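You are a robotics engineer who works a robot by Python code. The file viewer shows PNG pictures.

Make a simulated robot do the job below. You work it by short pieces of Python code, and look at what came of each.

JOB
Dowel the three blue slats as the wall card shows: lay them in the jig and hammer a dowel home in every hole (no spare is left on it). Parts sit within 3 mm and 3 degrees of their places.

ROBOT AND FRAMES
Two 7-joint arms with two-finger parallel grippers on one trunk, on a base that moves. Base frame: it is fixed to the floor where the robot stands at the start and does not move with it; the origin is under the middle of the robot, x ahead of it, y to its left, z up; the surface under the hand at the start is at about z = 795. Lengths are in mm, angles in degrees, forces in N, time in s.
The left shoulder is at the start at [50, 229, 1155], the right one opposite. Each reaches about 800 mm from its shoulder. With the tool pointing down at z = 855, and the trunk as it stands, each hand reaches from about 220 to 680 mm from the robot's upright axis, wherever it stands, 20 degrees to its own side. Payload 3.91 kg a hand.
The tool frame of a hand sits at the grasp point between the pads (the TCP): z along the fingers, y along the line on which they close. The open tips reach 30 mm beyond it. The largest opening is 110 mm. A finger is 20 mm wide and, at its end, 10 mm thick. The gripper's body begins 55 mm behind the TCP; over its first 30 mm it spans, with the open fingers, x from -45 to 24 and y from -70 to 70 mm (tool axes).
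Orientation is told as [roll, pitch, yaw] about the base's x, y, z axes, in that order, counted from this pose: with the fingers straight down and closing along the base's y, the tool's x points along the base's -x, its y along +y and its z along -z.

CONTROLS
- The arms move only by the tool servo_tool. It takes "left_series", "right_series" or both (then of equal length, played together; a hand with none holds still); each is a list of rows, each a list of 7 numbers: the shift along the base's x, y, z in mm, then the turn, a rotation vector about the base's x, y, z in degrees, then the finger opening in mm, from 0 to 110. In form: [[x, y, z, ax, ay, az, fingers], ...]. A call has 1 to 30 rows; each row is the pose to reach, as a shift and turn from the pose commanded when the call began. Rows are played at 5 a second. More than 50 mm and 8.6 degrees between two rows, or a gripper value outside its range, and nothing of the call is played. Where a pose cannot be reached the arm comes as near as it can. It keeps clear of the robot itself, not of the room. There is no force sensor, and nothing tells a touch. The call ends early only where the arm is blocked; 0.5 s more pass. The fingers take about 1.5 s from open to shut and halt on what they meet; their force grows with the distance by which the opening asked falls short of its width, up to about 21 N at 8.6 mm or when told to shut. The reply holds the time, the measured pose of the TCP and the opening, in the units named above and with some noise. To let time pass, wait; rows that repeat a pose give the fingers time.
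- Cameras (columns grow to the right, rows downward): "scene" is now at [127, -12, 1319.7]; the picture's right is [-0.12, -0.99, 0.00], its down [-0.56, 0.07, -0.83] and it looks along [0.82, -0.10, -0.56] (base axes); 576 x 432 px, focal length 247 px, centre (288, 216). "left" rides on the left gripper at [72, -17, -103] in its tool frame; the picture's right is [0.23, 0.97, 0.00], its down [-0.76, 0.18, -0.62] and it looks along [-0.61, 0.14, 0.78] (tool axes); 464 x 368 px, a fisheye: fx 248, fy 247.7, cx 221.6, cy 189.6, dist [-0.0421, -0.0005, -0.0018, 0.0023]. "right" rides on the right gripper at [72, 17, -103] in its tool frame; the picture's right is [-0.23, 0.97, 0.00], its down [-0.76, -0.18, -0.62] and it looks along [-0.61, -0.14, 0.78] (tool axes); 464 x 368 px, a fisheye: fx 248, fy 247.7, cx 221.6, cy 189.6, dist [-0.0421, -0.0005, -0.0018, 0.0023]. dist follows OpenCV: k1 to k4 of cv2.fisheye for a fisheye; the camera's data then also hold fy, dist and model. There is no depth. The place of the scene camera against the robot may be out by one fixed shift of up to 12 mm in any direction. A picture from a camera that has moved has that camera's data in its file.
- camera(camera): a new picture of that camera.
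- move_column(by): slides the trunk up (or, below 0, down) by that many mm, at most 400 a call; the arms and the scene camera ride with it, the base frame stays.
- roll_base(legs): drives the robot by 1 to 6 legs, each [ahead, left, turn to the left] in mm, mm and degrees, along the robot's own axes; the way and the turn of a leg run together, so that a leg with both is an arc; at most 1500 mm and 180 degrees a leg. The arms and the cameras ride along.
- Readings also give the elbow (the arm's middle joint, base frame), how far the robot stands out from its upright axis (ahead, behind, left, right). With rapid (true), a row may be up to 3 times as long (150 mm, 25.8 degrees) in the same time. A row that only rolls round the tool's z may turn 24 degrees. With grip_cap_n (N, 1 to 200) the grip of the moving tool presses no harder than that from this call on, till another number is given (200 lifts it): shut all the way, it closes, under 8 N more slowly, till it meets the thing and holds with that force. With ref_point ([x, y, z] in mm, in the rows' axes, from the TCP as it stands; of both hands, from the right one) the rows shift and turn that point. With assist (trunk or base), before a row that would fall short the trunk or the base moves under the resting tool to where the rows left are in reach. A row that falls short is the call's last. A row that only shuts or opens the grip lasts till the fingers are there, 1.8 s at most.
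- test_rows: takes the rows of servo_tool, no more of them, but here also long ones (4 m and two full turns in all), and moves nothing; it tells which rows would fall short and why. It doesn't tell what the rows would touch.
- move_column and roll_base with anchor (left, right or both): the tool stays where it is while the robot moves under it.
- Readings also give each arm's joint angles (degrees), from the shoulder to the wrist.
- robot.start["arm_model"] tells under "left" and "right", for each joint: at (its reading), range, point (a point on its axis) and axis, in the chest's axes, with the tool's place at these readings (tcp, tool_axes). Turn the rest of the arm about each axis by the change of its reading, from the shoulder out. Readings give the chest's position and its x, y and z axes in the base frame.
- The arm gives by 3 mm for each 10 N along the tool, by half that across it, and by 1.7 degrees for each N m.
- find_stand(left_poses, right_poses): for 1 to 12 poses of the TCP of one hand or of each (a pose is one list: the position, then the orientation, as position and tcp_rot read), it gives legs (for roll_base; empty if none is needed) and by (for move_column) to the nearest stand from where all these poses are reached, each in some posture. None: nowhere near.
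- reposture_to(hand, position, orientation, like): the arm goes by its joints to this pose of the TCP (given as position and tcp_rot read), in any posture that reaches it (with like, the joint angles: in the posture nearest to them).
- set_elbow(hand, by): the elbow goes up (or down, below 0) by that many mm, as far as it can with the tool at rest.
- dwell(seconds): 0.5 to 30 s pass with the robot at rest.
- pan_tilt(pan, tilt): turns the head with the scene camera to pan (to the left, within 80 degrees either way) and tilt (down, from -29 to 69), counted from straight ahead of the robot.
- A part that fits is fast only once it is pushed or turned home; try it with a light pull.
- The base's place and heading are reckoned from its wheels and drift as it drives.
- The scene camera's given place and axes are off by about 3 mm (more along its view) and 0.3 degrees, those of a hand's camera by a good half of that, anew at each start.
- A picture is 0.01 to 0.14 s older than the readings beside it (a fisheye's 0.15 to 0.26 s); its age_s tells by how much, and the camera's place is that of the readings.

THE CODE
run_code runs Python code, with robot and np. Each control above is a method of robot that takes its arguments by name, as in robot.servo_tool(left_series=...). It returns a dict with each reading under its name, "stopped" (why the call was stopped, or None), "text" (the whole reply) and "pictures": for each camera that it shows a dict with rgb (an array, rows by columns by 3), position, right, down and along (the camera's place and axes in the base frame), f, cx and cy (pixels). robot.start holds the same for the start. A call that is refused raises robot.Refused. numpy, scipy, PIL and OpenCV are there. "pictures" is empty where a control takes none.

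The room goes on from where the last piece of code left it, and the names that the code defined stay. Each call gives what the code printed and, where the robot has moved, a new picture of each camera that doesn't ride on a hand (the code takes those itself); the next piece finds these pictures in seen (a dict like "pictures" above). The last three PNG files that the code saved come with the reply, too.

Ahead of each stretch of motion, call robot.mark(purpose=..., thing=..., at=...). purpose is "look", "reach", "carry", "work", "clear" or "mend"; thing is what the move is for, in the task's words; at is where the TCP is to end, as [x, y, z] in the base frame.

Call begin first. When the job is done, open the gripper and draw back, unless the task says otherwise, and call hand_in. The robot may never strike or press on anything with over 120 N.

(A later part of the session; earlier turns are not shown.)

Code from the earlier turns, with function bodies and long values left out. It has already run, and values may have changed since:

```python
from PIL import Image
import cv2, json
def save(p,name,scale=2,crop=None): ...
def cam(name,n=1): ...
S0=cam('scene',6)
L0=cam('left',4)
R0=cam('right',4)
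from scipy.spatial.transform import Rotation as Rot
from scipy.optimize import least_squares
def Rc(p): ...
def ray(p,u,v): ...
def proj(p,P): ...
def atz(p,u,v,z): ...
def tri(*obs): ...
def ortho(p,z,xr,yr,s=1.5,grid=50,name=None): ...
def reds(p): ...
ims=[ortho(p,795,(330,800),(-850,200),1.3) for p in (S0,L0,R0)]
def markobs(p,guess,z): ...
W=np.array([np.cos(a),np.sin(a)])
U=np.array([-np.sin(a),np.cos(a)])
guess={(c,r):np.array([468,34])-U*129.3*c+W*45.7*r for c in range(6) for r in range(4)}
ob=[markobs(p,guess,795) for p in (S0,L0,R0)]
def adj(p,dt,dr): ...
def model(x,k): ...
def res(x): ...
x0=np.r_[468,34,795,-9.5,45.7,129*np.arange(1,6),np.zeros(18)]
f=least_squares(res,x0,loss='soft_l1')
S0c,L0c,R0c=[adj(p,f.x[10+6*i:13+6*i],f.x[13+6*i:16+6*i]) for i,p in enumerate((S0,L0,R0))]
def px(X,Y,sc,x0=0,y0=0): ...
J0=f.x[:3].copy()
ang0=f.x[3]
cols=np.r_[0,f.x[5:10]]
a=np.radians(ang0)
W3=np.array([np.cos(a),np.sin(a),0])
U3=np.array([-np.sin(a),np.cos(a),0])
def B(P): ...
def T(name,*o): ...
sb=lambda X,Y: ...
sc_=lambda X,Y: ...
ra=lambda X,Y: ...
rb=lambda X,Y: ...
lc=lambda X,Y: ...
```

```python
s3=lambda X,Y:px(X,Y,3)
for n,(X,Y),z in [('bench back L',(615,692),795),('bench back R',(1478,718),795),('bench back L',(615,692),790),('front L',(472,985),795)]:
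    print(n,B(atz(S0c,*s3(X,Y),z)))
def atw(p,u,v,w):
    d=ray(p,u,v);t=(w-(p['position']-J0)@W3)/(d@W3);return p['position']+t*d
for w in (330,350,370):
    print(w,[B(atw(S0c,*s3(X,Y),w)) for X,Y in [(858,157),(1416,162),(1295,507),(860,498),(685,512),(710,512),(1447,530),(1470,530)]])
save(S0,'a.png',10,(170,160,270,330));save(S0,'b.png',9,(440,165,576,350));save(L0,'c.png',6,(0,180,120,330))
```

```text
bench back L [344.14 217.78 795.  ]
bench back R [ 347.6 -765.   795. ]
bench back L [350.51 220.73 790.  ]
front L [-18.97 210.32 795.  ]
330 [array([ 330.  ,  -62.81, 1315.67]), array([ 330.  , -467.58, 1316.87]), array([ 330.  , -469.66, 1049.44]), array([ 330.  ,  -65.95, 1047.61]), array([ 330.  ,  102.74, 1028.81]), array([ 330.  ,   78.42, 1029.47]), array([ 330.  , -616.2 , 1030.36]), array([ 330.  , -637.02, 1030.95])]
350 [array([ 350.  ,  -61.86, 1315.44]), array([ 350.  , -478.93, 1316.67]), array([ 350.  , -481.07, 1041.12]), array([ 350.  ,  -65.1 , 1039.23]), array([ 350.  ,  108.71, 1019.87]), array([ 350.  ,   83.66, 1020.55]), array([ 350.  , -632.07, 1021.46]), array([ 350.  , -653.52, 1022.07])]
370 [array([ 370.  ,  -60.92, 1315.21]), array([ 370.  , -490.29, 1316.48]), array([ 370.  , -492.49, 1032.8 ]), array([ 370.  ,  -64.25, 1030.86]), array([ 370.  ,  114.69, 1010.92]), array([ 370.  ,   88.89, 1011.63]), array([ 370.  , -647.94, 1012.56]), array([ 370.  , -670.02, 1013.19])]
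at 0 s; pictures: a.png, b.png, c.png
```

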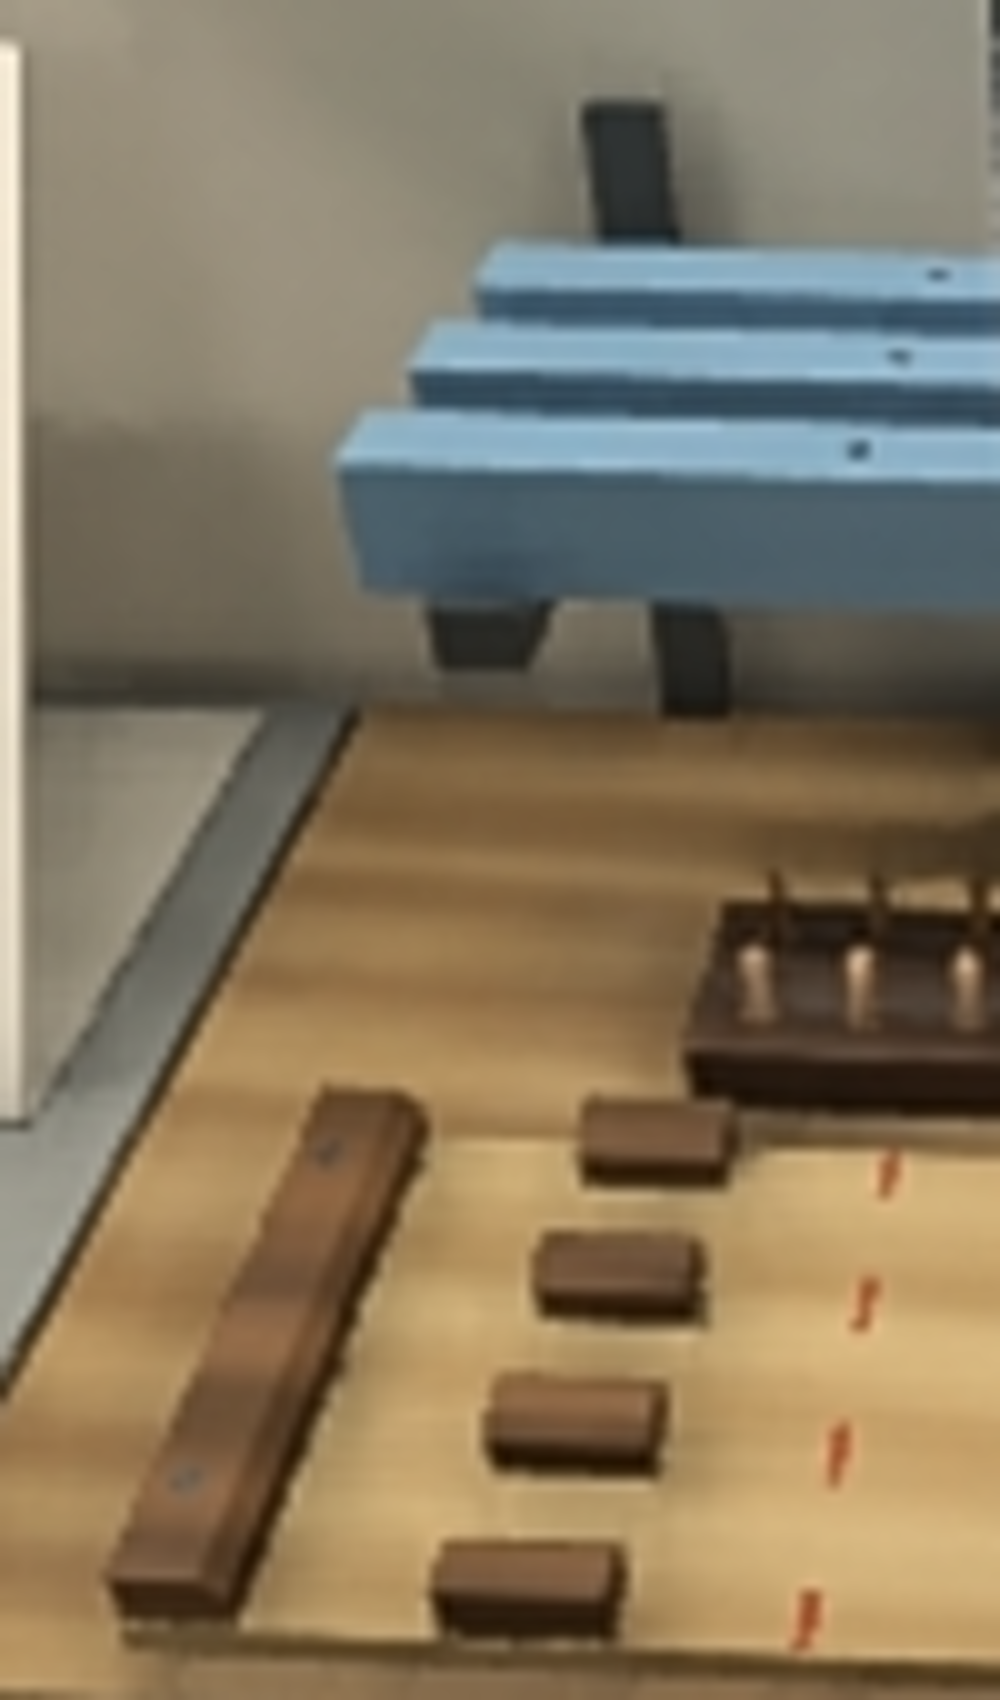

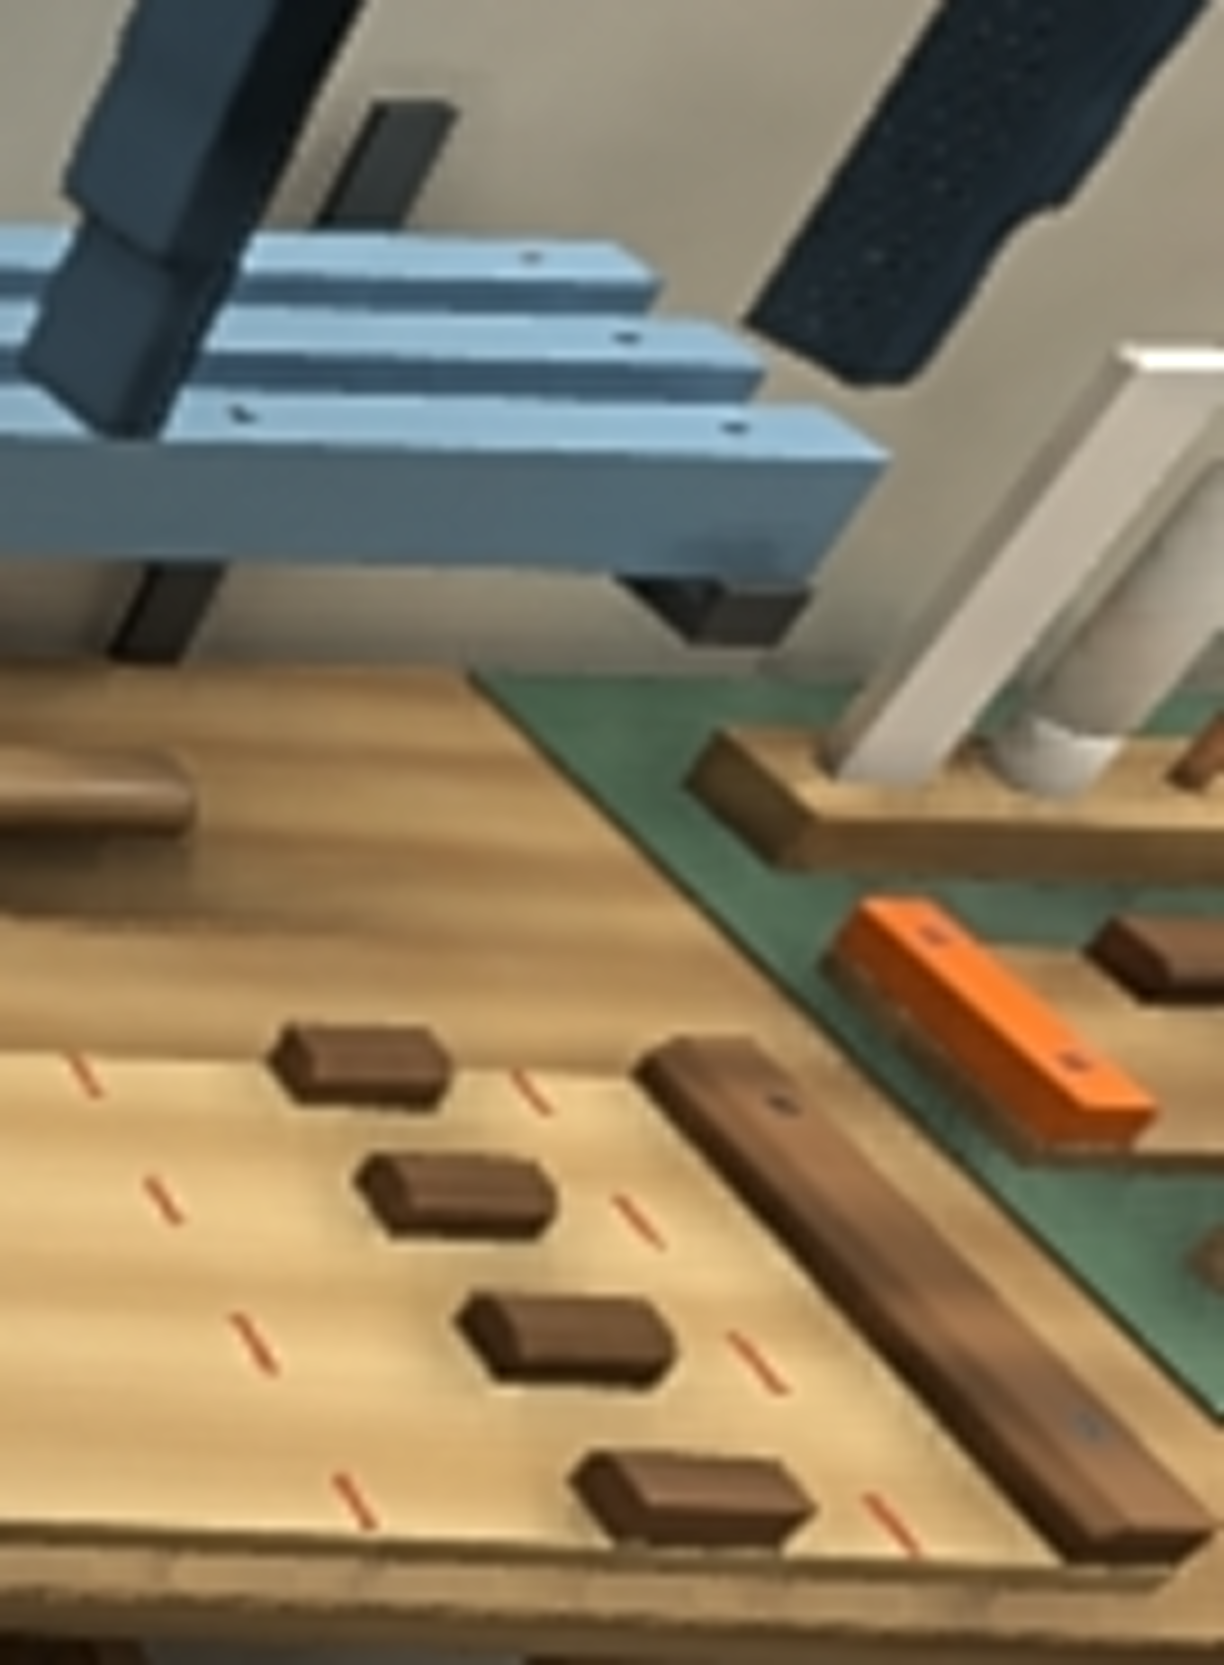

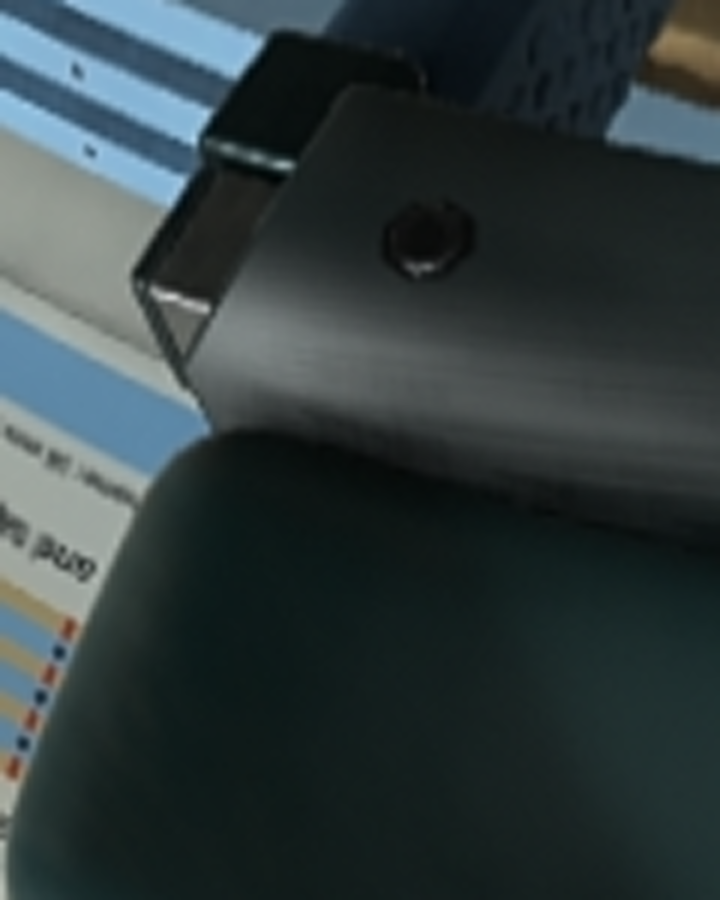

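```python
sa7=lambda X,Y:(S0c,*px(X,Y,7,280,45)); lc2=lambda X,Y:(L0c,*px(X,Y,6,0,180))
for X,Y in [(1075,512),(910,509),(745,505),(582,502)]:
    T('card',sa7(X,Y),lc2(60,652))
for X,Y in [(430,608),(540,610)]: print(B(atz(S0c,*px(X,Y,10,170,160),962)))
for X,Y in [(722,586),(812,588)]: print(B(atz(S0c,*px(X,Y,9,440,165),962)))
AM=robot.start['arm_model']
def fk(h,q,full=False):
    m=AM[h];R=np.eye(3);t=np.zeros(3);pts=[]
    for i in range(7):
        ax=np.array(m['axis'][i]);ax/=np.linalg.norm(ax);p=np.array(m['point'][i])
        Ri=Rot.from_rotvec(ax*np.radians(q[i]-m['at'][i])).as_matrix()
        pts.append(R@p+t)
        t=t+R@(p-Ri@p);R=R@Ri
    P=R@np.array(m['tcp'])+t;Rt=R@np.array(m['tool_axes']).T
    return (P,Rt,np.array(pts)) if full else (P,Rt)
for h in ('left','right'):
    P,Rt,pts=fk(h,np.zeros(7),True);print(h,P,Rt,pts,sep='\n')
```

```text
card [ 1845.09 -1225.99   900.9 ] [ 1569.51 -1013.31   900.9 ] [49.4, 49.4]
card [1235.8  -710.62 1057.83] [ 884.48 -603.95 1057.83] [8.3, 8.3]
card [ 762.59 -348.29 1178.29] [ 358.61 -323.46 1178.29] [0.5, 0.5]
card [ 571.91 -203.23 1226.67] [ 146.87 -211.36 1226.67] [4.1, 4.1]
[173.19 112.54 962.  ]
[173.8   84.77 962.  ]
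[ 174.3  -643.84  962.  ]
[ 174.68 -667.92  962.  ]
left
[  49.97  228.87 -800.07]
[[-1. -0. -0.]
 [-0.  1.  0.]
 [ 0.  0. -1.]]
[[  50.    164.6     0.  ]
 [  50.    229.      0.  ]
 [  50.    228.99  -92.96]
 [  69.96  228.94 -310.04]
 [  50.05  228.99 -406.09]
 [  50.    228.95 -610.07]
 [  50.02  228.91 -665.07]]
right
[  50.   -228.95 -799.92]
[[-1.  0. -0.]
 [ 0.  1. -0.]
 [ 0. -0. -1.]]
[[  50.   -164.6     0.  ]
 [  50.   -229.      0.  ]
 [  50.01 -229.02  -93.04]
 [  70.03 -229.02 -309.99]
 [  50.05 -229.01 -405.89]
 [  50.   -228.99 -609.92]
 [  50.01 -228.98 -664.92]]
at 0 s; pictures: none, as the robot has not moved
```

```python
R_DOWN=np.diag([-1.,1,-1])
def RT(rpy): return Rot.from_euler('xyz',rpy,degrees=True).as_matrix()@R_DOWN
def rpy(R): return Rot.from_matrix(R@R_DOWN.T).as_euler('xyz',degrees=True)
RNG=np.array(AM['left']['range'])
def ik(h,P,R,q0,wc=0.02):
    mid=RNG.mean(1);half=(RNG[:,1]-RNG[:,0])/2
    def r(q):
        p,Rt=fk(h,q)
        return np.r_[p-P,np.degrees(Rot.from_matrix(Rt@R.T).as_rotvec())*3,2*((q-mid)/half)**5,wc*0.1*(q-q0)]
    s=least_squares(r,np.clip(q0,RNG[:,0]+1,RNG[:,1]-1),bounds=(RNG[:,0],RNG[:,1]),max_nfev=60)
    return s.x,np.linalg.norm(s.fun[:6])
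# gripper body half width from the scene picture
for X,Y in [(328,230),(806,220),(360,345),(808,335)]:
    d=ray(S0c,*s3(X,Y));t=(351.2-24-S0c['position'][0])/d[0];print(S0c['position']+t*d-np.array([351.2,35.7,1209.6]))
qL=np.array([40,70,-40,80,-20,80,-30.]);qR=np.array([40,70,40,80,20,80,30.])
np.set_printoptions(precision=0)
for cz in (1155,1250):
  for dist in (310,):
    print('chest',cz,dist)
    def P(w,u,z): return np.array([w+dist,u+266,z-cz])
    for n,h,p,yaw in [('slat3','left',P(286,-30,1030),90),('slat1','left',P(191,-30,1080),90),('jig1','left',P(22,-30,850),90),('slat3','right',P(286,-500,1030),-90),('jig1','right',P(22,-500,850),-90),
      ('rackL','left',P(210,43,855),0),('rackR','left',P(210,-137,855),0),('h4','left',P(111,-380,890),0),('h4f','left',P(22,-380,890),0),('h1','left',P(22,0,890),0),('rack','right',P(210,-167,855),0),('h6','right',P(22,-641,890),0)]:
        q,e=ik(h,p,RT([0,0,yaw]),qL if h=='left' else qR);print(n,h,q,round(e,1),fk(h,q,True)[2][3]+[0,0,cz])
np.set_printoptions(precision=1)
```

```text
[-24.    50.59  96.49]
[-24.   -57.19  98.54]
[-24.    52.38  71.99]
[-24.   -56.81  72.67]
chest 1155 310
slat3 left [ 105.   29. -106.   59.  -75.   89.  -62.] 0.0 [ 323.  362. 1220.]
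slat1 left [ 117.   43. -109.   88.  -70.   91.  -47.] 0.0 [ 267.  425. 1260.]
jig1 left [  72.   63.  -94.  128. -110.   79.  -23.] 0.0 [ 198.  497. 1104.]
slat3 right [ 104.   29. -106.   59.  -75.   89.  -61.] 0.0 [ 324. -361. 1220.]
jig1 right [  68.   63.  -90.  128. -110.   81.  -24.] 0.0 [ 197. -496. 1096.]
rackL left [  81.   49.  -96.   81.  -94.   76. -147.] 0.0 [ 265.  450. 1118.]
rackR left [  82.   27.  -98.   80.  -95.   77. -126.] 0.0 [ 332.  353. 1113.]
h4 left [ 85.  -6. -98.  74. -93.  81. -99.] 0.0 [ 355.  176. 1125.]
h4f left [  86.   -5. -100.   93.  -95.   81.  -82.] 0.0 [ 356.  182. 1128.]
h1 left [  79.   70.  -94.  130. -102.   81. -119.] 0.0 [ 170.  514. 1130.]
rack right [  78.  -14.  -94.   42.  -97.   81. -123.] 0.0 [ 340. -137. 1094.]
h6 right [ 47. -23.  61. 120. 122. 115. 101.] 17.9 [ 269. -124.  961.]
chest 1250 310
slat3 left [  92.   30. -100.   61.  -84.   83.  -60.] 0.0 [ 328.  368. 1255.]
slat1 left [ 102.   45. -103.   92.  -82.   85.  -44.] 0.0 [ 278.  436. 1293.]
jig1 left [  56.   58.  -93.  117. -122.   71.  -25.] 0.0 [ 198.  483. 1148.]
slat3 right [ 91.  30. -99.  61. -85.  83. -60.] 0.0 [ 328. -367. 1254.]
jig1 right [  45.   58.  -81.  117. -124.   76.  -28.] 0.0 [ 182. -481. 1124.]
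rackL left [  70.   44.  -97.   71.  -98.   66. -150.] 0.0 [ 273.  429. 1168.]
rackR left [  71.   23.  -98.   70. -102.   70. -130.] 0.0 [ 326.  332. 1151.]
h4 left [  70.   -8.  -97.   66. -106.   78. -103.] 0.0 [ 336.  167. 1145.]
h4f left [  69.   -5. -101.   85. -110.   80.  -86.] 0.0 [ 336.  181. 1138.]
h1 left [  61.   66.  -93.  122. -116.   72. -119.] 0.0 [ 177.  504. 1180.]
rack right [  67.  -23.  -91.   20. -105.   72. -135.] 0.6 [ 305.  -89. 1140.]
h6 right [ 24. -21.  51. 115. 146. 111. 119.] 0.0 [ 182. -132.  986.]
at 0 s; pictures: none, as the robot has not moved
```

```python
for n,(X,Y),z in [('L leg foot',(668,1275),0),('L leg foot',(697,1272),0),('R leg foot',(1292,1280),0),('R back foot',(1240,1105),0),('L back foot',(718,1082),0),('wheel',(775,1288),150),('R leg top',(1497,1052),700)]:
    X=atz(S0c,*s3(X,Y),z);print(n,X,B(X))
print(B(tri((L0c,*px(535,30,2)),(S0c,*s3(775,1287)))[0]),tri((L0c,*px(535,30,2)),(S0c,*s3(775,1287))))
np.set_printoptions(precision=0)
qL=np.array([80,30,-95,80,-95,76,-100.]);qR=qL.copy()
for cz in (1220,):
  for dist,u0 in ((320,-470),):
    print('chest',cz,dist)
    def P(w,u,z): return np.array([w+dist,u-u0,z-cz])
    for n,h,p,yaw in [('slat3','left',P(286,-60,1030),90),('slat1','left',P(191,-60,1080),90),('jig1','left',P(22,-60,850),90),('slat3','right',P(286,-560,1030),-90),('jig1','right',P(22,-560,850),-90),
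      ('rackL','left',P(210,43,855),0),('rackR','left',P(210,-227,855),0),('h6','left',P(111,-641,890),0),('h6f','left',P(22,-641,890),0),('h1','left',P(22,0,890),0)]:
        q,e=ik(h,p,RT([0,0,yaw]),qL if h=='left' else qR);print(n,h,q,round(e,1),fk(h,q,True)[2][3]+[0,0,cz])
np.set_printoptions(precision=1)
```

```text
L leg foot [521.9 207.3   0. ] [ 30.7 185.6   0. ]
L leg foot [520.4 166.9   0. ] [ 35.8 145.5   0. ]
R leg foot [ 409.6 -668.4    0. ] [  62.4 -696.8    0. ]
R back foot [ 636.5 -720.1    0. ] [ 294.7 -710.9    0. ]
L back foot [777.5 147.4   0. ] [292.7 168.1   0. ]
wheel [447.6  50.1 150. ] [-17.   18.3 150. ]
R leg top [ 377.7 -581.7  700. ] [  16.9 -616.3  700. ]
[-224.7  -24.4  951.4] (array([235.7,  41.7, 951.4]), [34.0, 34.0])
chest 1220 320
slat3 left [  94.   38. -100.   41.  -82.   87.  -87.] 0.0 [ 306.  405. 1233.]
slat1 left [ 107.   59. -106.   78.  -81.   90.  -72.] 0.0 [ 220.  485. 1265.]
jig1 left [  48.   81.  -79.  109. -107.   64.  -59.] 0.0 [ 104.  532. 1177.]
slat3 right [  95.    9. -101.   48.  -80.   85.  -52.] 0.0 [ 358. -259. 1241.]
jig1 right [  69.   32. -102.  113. -116.   76.   -4.] 0.0 [ 304. -377. 1119.]
rackL left [  75.   55. -101.   56.  -90.   63. -172.] 25.7 [ 238.  470. 1166.]
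rackR left [  74.   38.  -97.   74.  -98.   71. -142.] 0.0 [ 297.  403. 1147.]
h6 left [  72.  -20.  -93.   50. -105.   82. -108.] 0.1 [ 320.  104. 1129.]
h6f left [  70.  -16.  -96.   73. -108.   84.  -90.] 0.0 [ 325.  127. 1118.]
h1 left [  55.   88.  -80.  105.  -98.   66. -161.] 0.0 [  77.  538. 1205.]
at 0 s; pictures: none, as the robot has not moved
```

```python
def arc_leg(cur,tgt):
    th=np.radians(tgt[2]-cur[2]);h=np.radians(cur[2])
    d=np.array([[np.cos(h),np.sin(h)],[-np.sin(h),np.cos(h)]])@(np.array(tgt[:2])-np.array(cur[:2]))
    if abs(th)>1e-4:
        V=np.array([[np.sin(th),-(1-np.cos(th))],[1-np.cos(th),np.sin(th)]])/th; d=np.linalg.solve(V,d)
    return [float(d[0]),float(d[1]),float(np.degrees(th))]
def G(w,u,z): 
    P=J0+W3*w+U3*u; P[2]=z; return P
tg=G(-305,-480,0)
leg=arc_leg([0,0,0],[tg[0],tg[1],ang0]);print(leg)
robot.mark(purpose='reach',thing='front blue slat',at=G(191,-70,1015).tolist())
r=robot.roll_base(legs=[leg]);print(r['text'])
```

```text
[114.42630847060352, -387.1535172132345, -9.365067753429654]
time_s: 4.0
left_position: [430.6, -404.7, 1210.0]
left_tcp_rot: [0.0, -0.1, -10.2]
left_width: 110.0
left_joint angles: [111.9, 18.1, -68.9, 97.3, -63.8, 113.1, -91.4]
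left_elbow: [457.3, -133.9, 1271.4]
right_position: [382.4, -748.8, 1181.1]
right_tcp_rot: [0.0, -0.1, -10.3]
right_width: 110.0
right_joint angles: [-10.4, 129.5, 29.9, 107.9, -48.4, 91.0, -147.4]
right_elbow: [99.1, -849.4, 1358.0]
trunk travel left (down, up): [-375.0, 128.0]
robot x, y, heading: [82.3, -375.3, -10.4]
stands out: [411.0, 295.0, 371.0, 536.0]
chest position: [81.0, -376.7, 1155.5]
chest axes: [[0.9837, -0.1796, 0.0003], [0.1796, 0.9837, -0.0003], [-0.0003, 0.0004, 1.0]]
head pan, tilt: [-7.0, 34.1]
at 4 s; pictures: scene
```

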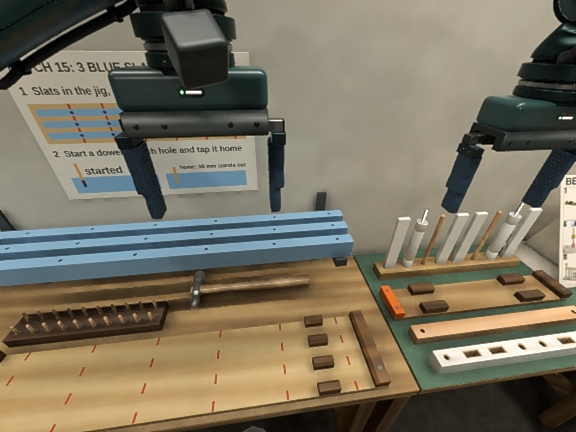

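```python
robot.mark(purpose='look',thing='jig and slats',at=r['left_position'])
r=robot.pan_tilt(pan=10,tilt=48);print(r['text'])
S1=cam('scene',5);L1=cam('left',3);R1=cam('right',3)
save(S1,'a.png',3);save(L1,'b.png',2.5);save(R1,'c.png',2.5)
print({k:v for k,v in S1.items() if k!='rgb'})
```

```text
time_s: 5.2
left_position: [430.9, -405.2, 1209.9]
left_tcp_rot: [0.0, -0.1, -10.2]
left_width: 110.0
left_joint angles: [111.9, 18.1, -68.9, 97.4, -63.8, 113.1, -91.3]
left_elbow: [457.3, -133.9, 1271.4]
right_position: [381.4, -749.8, 1182.3]
right_tcp_rot: [0.0, -0.1, -10.3]
right_width: 110.0
right_joint angles: [-10.4, 129.5, 29.9, 107.9, -48.4, 91.0, -147.4]
right_elbow: [99.1, -849.4, 1358.0]
trunk travel left (down, up): [-375.0, 128.0]
robot x, y, heading: [82.4, -375.6, -10.5]
stands out: [412.0, 295.0, 371.0, 537.0]
chest position: [80.3, -378.0, 1154.3]
chest axes: [[0.9837, -0.1797, 0.0], [0.1797, 0.9837, 0.0], [0.0, 0.0, 1.0]]
head pan, tilt: [10.1, 48.1]
{'position': array([ 195.5, -382.8, 1297.1]), 'right': array([-0., -1.,  0.]), 'down': array([-0.7,  0. , -0.7]), 'along': array([ 0.7, -0. , -0.7]), 'f': 247.3, 'cx': 288.0, 'cy': 216.0, 'age_s': 0.04}
at 5 s; pictures: scene, a.png, b.png, c.png
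```

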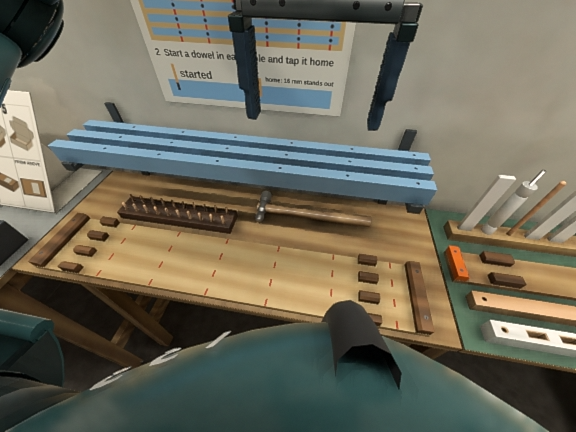

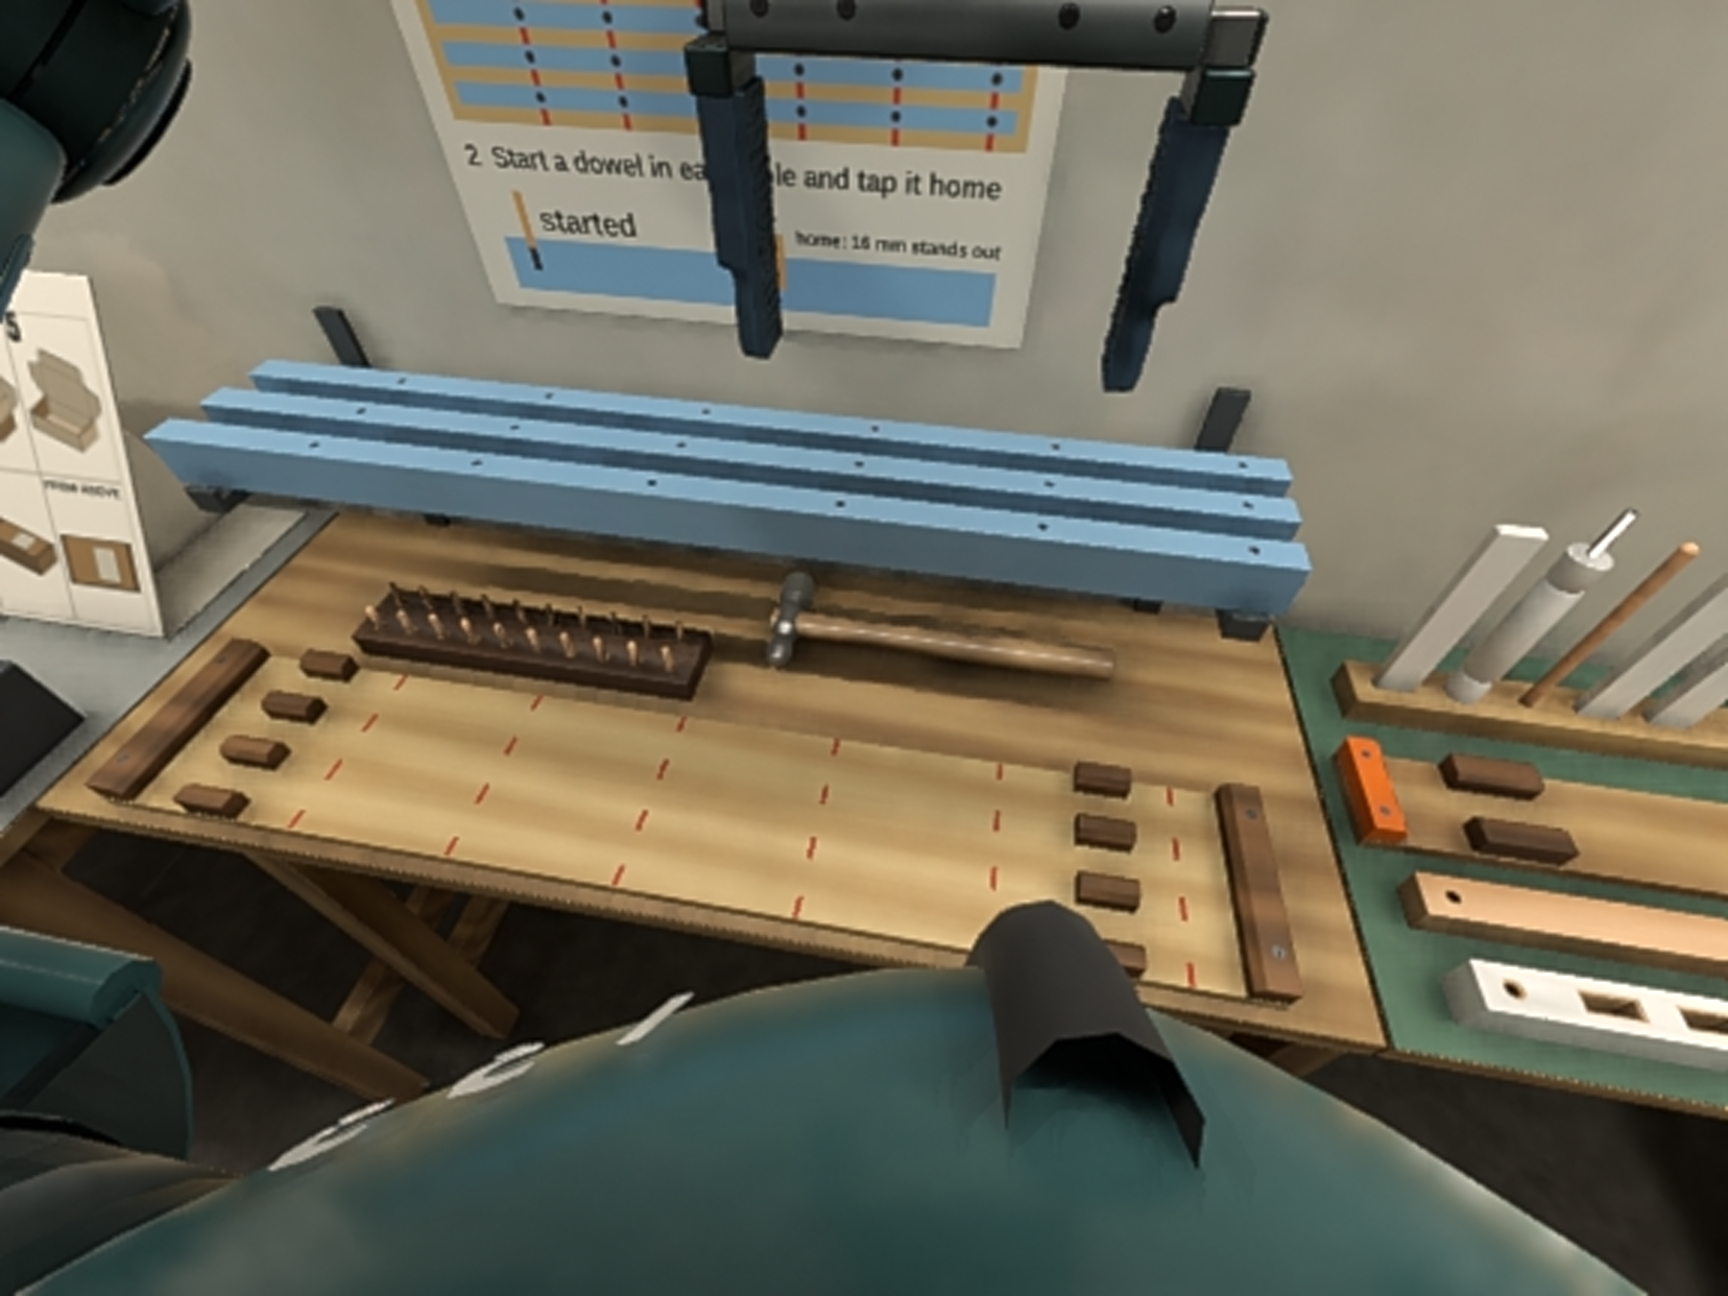

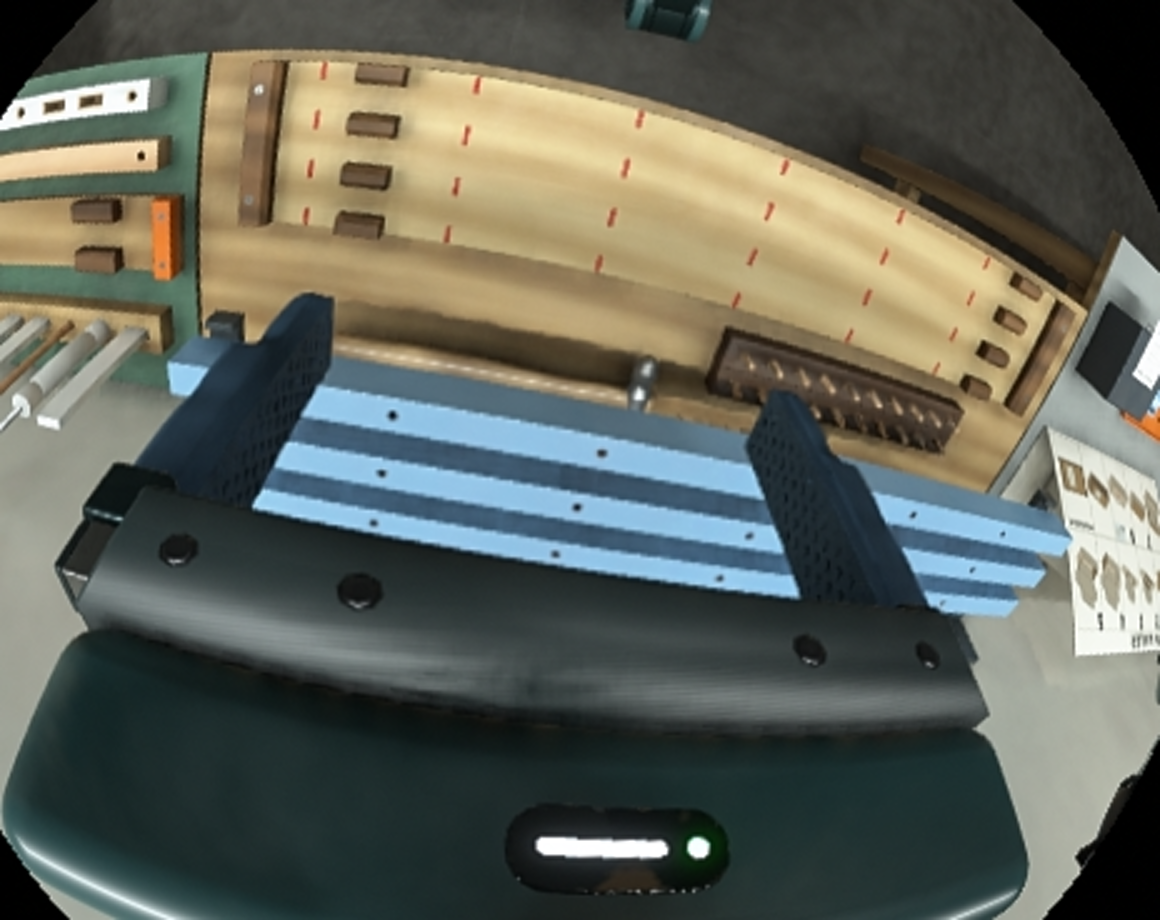

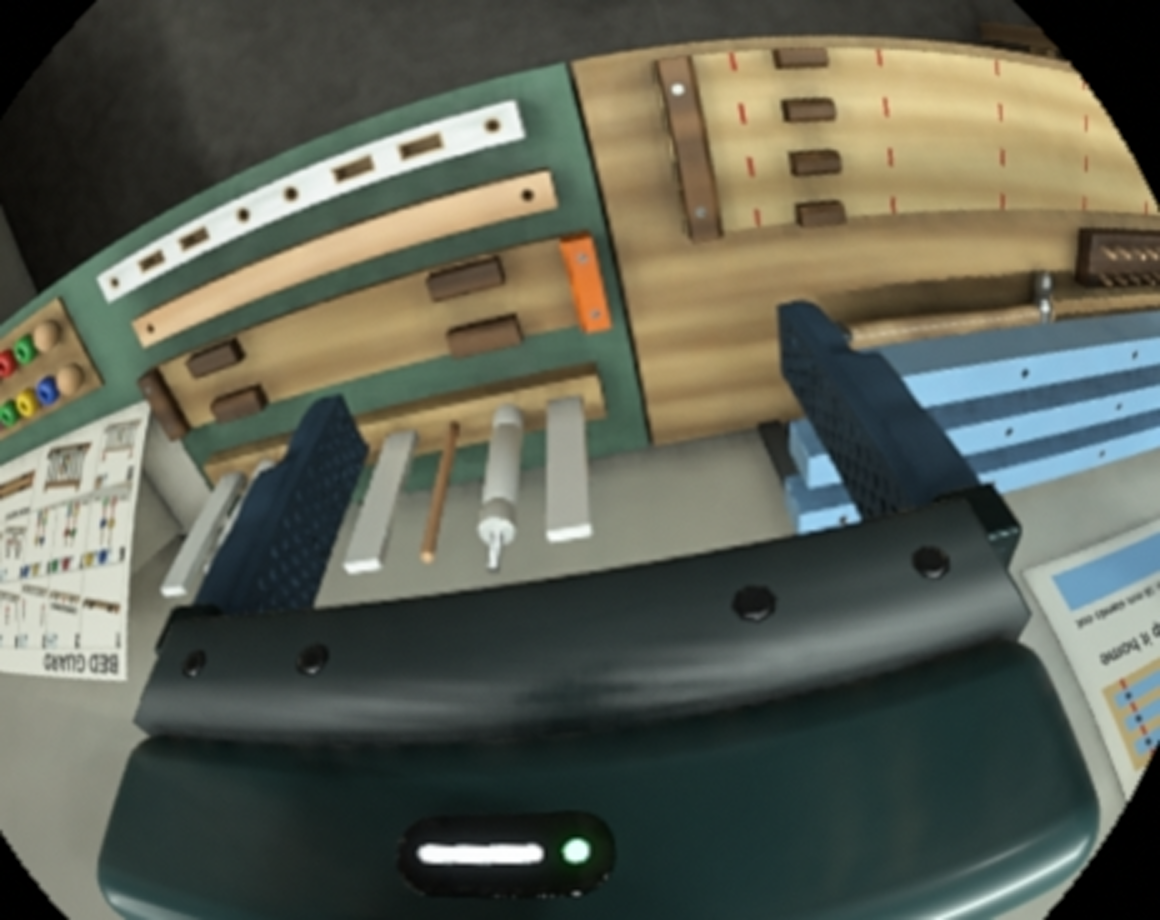

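```python
def darkblob(p,uv,rad=2.5,it=3):
    g=p['rgb'][...,2].astype(float);u,v=uv
    H,Wd=g.shape
    if not(6<u<Wd-7 and 6<v<H-7): return None
    yy,xx=np.mgrid[:H,:Wd]
    x0,x1,y0,y1=int(max(u-rad-6,0)),int(min(u+rad+7,Wd)),int(max(v-rad-6,0)),int(min(v+rad+7,H))
    g=g[y0:y1,x0:x1];yy=yy[y0:y1,x0:x1];xx=xx[y0:y1,x0:x1]
    k=int(2*np.ceil(rad)+1)
    cl=cv2.morphologyEx(g.astype(np.float32),cv2.MORPH_CLOSE,cv2.getStructuringElement(cv2.MORPH_ELLIPSE,(k,k)))
    # horizontal-ish closing keeps the slat edges out
    cl=np.minimum(cl,cv2.morphologyEx(g.astype(np.float32),cv2.MORPH_CLOSE,np.ones((1,k+2),np.uint8)))
    d=cl-g
    m=np.hypot(xx-u,yy-v)<rad+1
    i=np.argmax(d*m);u,v=xx.flat[i],yy.flat[i];pk=d.flat[i]
    if pk<25 or cl.flat[i]<130: return None
    for _ in range(it):
        w=np.clip(d-0.2*pk,0,None)*(np.hypot(xx-u,yy-v)<rad);u,v=(w*xx).sum()/w.sum(),(w*yy).sum()/w.sum()
    return (u,v)
CE={'scene':np.zeros(6),'left':np.zeros(6),'right':np.zeros(6)}
def cor(p,name,e=None):
    e=CE[name] if e is None else e
    q=dict(p);R=Rc(p)
    q['position']=p['position']+R@e[:3];R=R@Rot.from_rotvec(np.radians(e[3:])).as_matrix()
    q['right'],q['down'],q['along']=R.T;return q
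def bench(bp):
    a=np.radians(bp[2]);return np.array([bp[0],bp[1],0.]),np.array([[np.cos(a),-np.sin(a),0],[np.sin(a),np.cos(a),0],[0,0,1]])
def GB(bp,b): t,R=bench(bp);return np.asarray(b,float)@R.T+t
def BG(bp,P): t,R=bench(bp);return (np.asarray(P,float)-t)@R
views=[('scene',S0,0),('left',L0,0),('right',R0,0),('scene',S1,1),('left',L1,1),('right',R1,1)]
geo=dict(bp=[np.array([J0[0],J0[1],ang0]),np.array([J0[0],J0[1],ang0])],zj=805.,pitch=44.57,cols=cols.copy(),zs=1002.,sl=np.array([[191,4,0],[238,0,0],[286,-5,0.]]))
def pt(g,k):
    if k[0]=='m': return np.array([g['pitch']*k[2],-g['cols'][k[1]],g['zj']])
    s=g['sl'][k[2]];u=-g['cols'][k[1]]
    return np.array([s[0]+np.radians(s[2])*(u+266),u+s[1],g['zs']])
def detect(name,p,st,tol=5,slats=(0,1,2)):
    q=cor(p,name);o={};rd=np.array(reds(p))
    for c in range(6):
        for r_ in range(4):
            uv=proj(q,GB(geo['bp'][st],pt(geo,('m',c,r_))));d=np.linalg.norm(rd-uv,axis=1)
            if len(d) and d.min()<tol:o[('m',c,r_)]=rd[d.argmin()]
        for s in slats:
            uv=proj(q,GB(geo['bp'][st],pt(geo,('h',c,s))));b=darkblob(p,uv,2.5)
            if b: o[('h',c,s)]=np.array(b)
    return o
def pack(): return np.r_[np.concatenate(geo['bp']),geo['zj'],geo['pitch'],geo['cols'][1:],geo['zs'],geo['sl'].ravel(),CE['scene'],CE['left'],CE['right']]
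def unpack(x):
    n=len(geo['bp']);g=dict(bp=[x[3*i:3*i+3] for i in range(n)]);x=x[3*n:]
    g.update(zj=x[0],pitch=x[1],cols=np.r_[0,x[2:7]],zs=x[7],sl=x[8:17].reshape(3,3))
    return g,dict(scene=x[17:23],left=x[23:29],right=x[29:35]),x[35:]
def bundle(views,obs,show=True):
    def res(x):
        g,ce,pv=unpack(x);pv=pv.reshape(-1,6);r=[]
        for i,((name,p,st),o) in enumerate(zip(views,obs)):
            if not o: continue
            q=cor(p,name,ce[name]+pv[i]);P=GB(g['bp'][st],[pt(g,k) for k in o])
            r+=list(((proj(q,P)-np.array(list(o.values())))/0.25).ravel())
        r+=list(ce['scene']/[7,7,7,.35,.35,.35])
        for h in('left','right'): r+=list(ce[h]/[1.5,1.5,2,.25,.25,.25])
        for i,(name,_,_) in enumerate(views): r+=list(pv[i]/([1.5,1.5,1.5,.1,.1,.1] if name=='scene' else [.5,.5,.5,.08,.08,.08]))
        return np.array(r)
    f=least_squares(res,np.r_[pack(),np.zeros(6*len(views))],loss='soft_l1')
    g,ce,pv=unpack(f.x);geo.update(g);CE.update(ce)
    if show:
        np.set_printoptions(precision=2);print(geo,CE,pv.reshape(-1,6),np.median(np.abs(f.fun))*.25,[len(o) for o in obs],sep='\n')
    return pv.reshape(-1,6)
for it,tol in enumerate((7,2)):
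    obs=[detect(*v,tol=tol) for v in views]
    if it==0: obs=[{k:v for k,v in o.items() if k[0]=='m' or i<3} for i,o in enumerate(obs)]
    pv=bundle(views,obs,it==1)
```

```text
{'bp': [array([461.38,  29.05,  -9.42]), array([462.78,  34.47,  -9.94])], 'zj': np.float64(805.6349817556827), 'pitch': np.float64(44.574989235435595), 'cols': array([  0.  , 123.78, 250.86, 379.97, 511.15, 640.41]), 'zs': np.float64(1003.6674217046809), 'sl': array([[189.08,   4.11,  -0.02],
       [236.19,   0.09,  -0.02],
       [282.79,  -3.97,  -0.05]])}
{'scene': array([-0.97,  2.47, -7.26,  0.14,  0.29, -0.39]), 'left': array([-0.43,  1.63,  1.22,  0.07,  0.05, -0.15]), 'right': array([ 0.07, -1.39, -0.42, -0.02, -0.13, -0.09])}
[[ 0.16 -0.78  0.09  0.01  0.04  0.01]
 [ 0.05  0.03  0.05 -0.    0.05 -0.04]
 [-0.05  0.02 -0.15 -0.02 -0.02  0.01]
 [-0.21  0.94 -0.33  0.   -0.02 -0.03]
 [-0.1   0.1   0.02  0.01 -0.05  0.02]
 [ 0.06 -0.14  0.13  0.02  0.01 -0.02]]
0.08389018177338414
[40, 22, 24, 41, 36, 15]
at 5 s; pictures: none, as the robot has not moved
```

```python
ST=1
def Gb(w,u,z): return GB(geo['bp'][ST],[w,u,z])
def Bb(P): return BG(geo['bp'][ST],P)
def orthob(p,z,wr,ur,s=3,grid=20,st=None):
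    st=ST if st is None else st
    ws=np.arange(wr[1],wr[0],-1/s);us=np.arange(ur[1],ur[0],-1/s)
    Uu,Ww=np.meshgrid(us,ws);uv=proj(p,GB(geo['bp'][st],np.stack([Ww,Uu,np.full_like(Ww,z)],-1))).astype(np.float32)
    im=cv2.remap(p['rgb'],uv[...,0],uv[...,1],cv2.INTER_CUBIC)
    if grid:
        for w in range(int(np.ceil(wr[0]/grid))*grid,int(wr[1])+1,grid):
            r=int(round((wr[1]-w)*s)); cv2.putText(im,str(w),(2,r+4),0,.4,(255,255,0),1)
            for u in range(int(np.ceil(ur[0]/grid))*grid,int(ur[1])+1,grid):
                c=int(round((ur[1]-u)*s)); cv2.drawMarker(im,(c,r),(0,255,0),0,5,1)
        for u in range(int(np.ceil(ur[0]/grid))*grid,int(ur[1])+1,grid):
            c=int(round((ur[1]-u)*s)); cv2.putText(im,str(u),(c-12,12),0,.4,(255,255,0),1)
    return im
C=[cor(p,n,CE[n]+pv[i]) for i,(n,p,st) in enumerate(views)]
zs=geo['zs']
Image.fromarray(np.vstack([np.hstack([orthob(C[i],zs,(160,310),(-20,160),4,st=views[i][2]),orthob(C[i],zs,(160,310),(-700,-480),4,st=views[i][2])]) for i in (3,4)])).save('a.png')
Image.fromarray(np.vstack([np.hstack([orthob(C[i],geo['zj'],(-20,160),(-20,180),4,st=views[i][2]),orthob(C[j],geo['zj'],(-20,160),(-720,-540),4,st=views[j][2])]) for i,j in ((1,4),(0,5))])).save('b.png')
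# width profiles
for i in (3,4):
    ws=np.arange(165,305,.25);pr=np.mean([cv2.remap(C[i]['rgb'][...,2].astype(np.float32),*[a[None].astype(np.float32) for a in proj(C[i],GB(geo['bp'][1],np.c_[ws,np.full_like(ws,u),np.full_like(ws,zs)])).T],cv2.INTER_LINEAR)[0] for u in np.arange(-490,-400,2.)],0)
    d=np.gradient(cv2.GaussianBlur(pr[None],(0,0),3)[0]);from scipy.signal import find_peaks
    print(ws[find_peaks(np.abs(d),height=np.abs(d).max()*.3)[0]])
```

```text
[176.  201.5 223.  248.5 270.  295.5]
[176.25 201.5  223.25 248.5  270.25 293.25]
at 5 s; pictures: a.png, b.png
```

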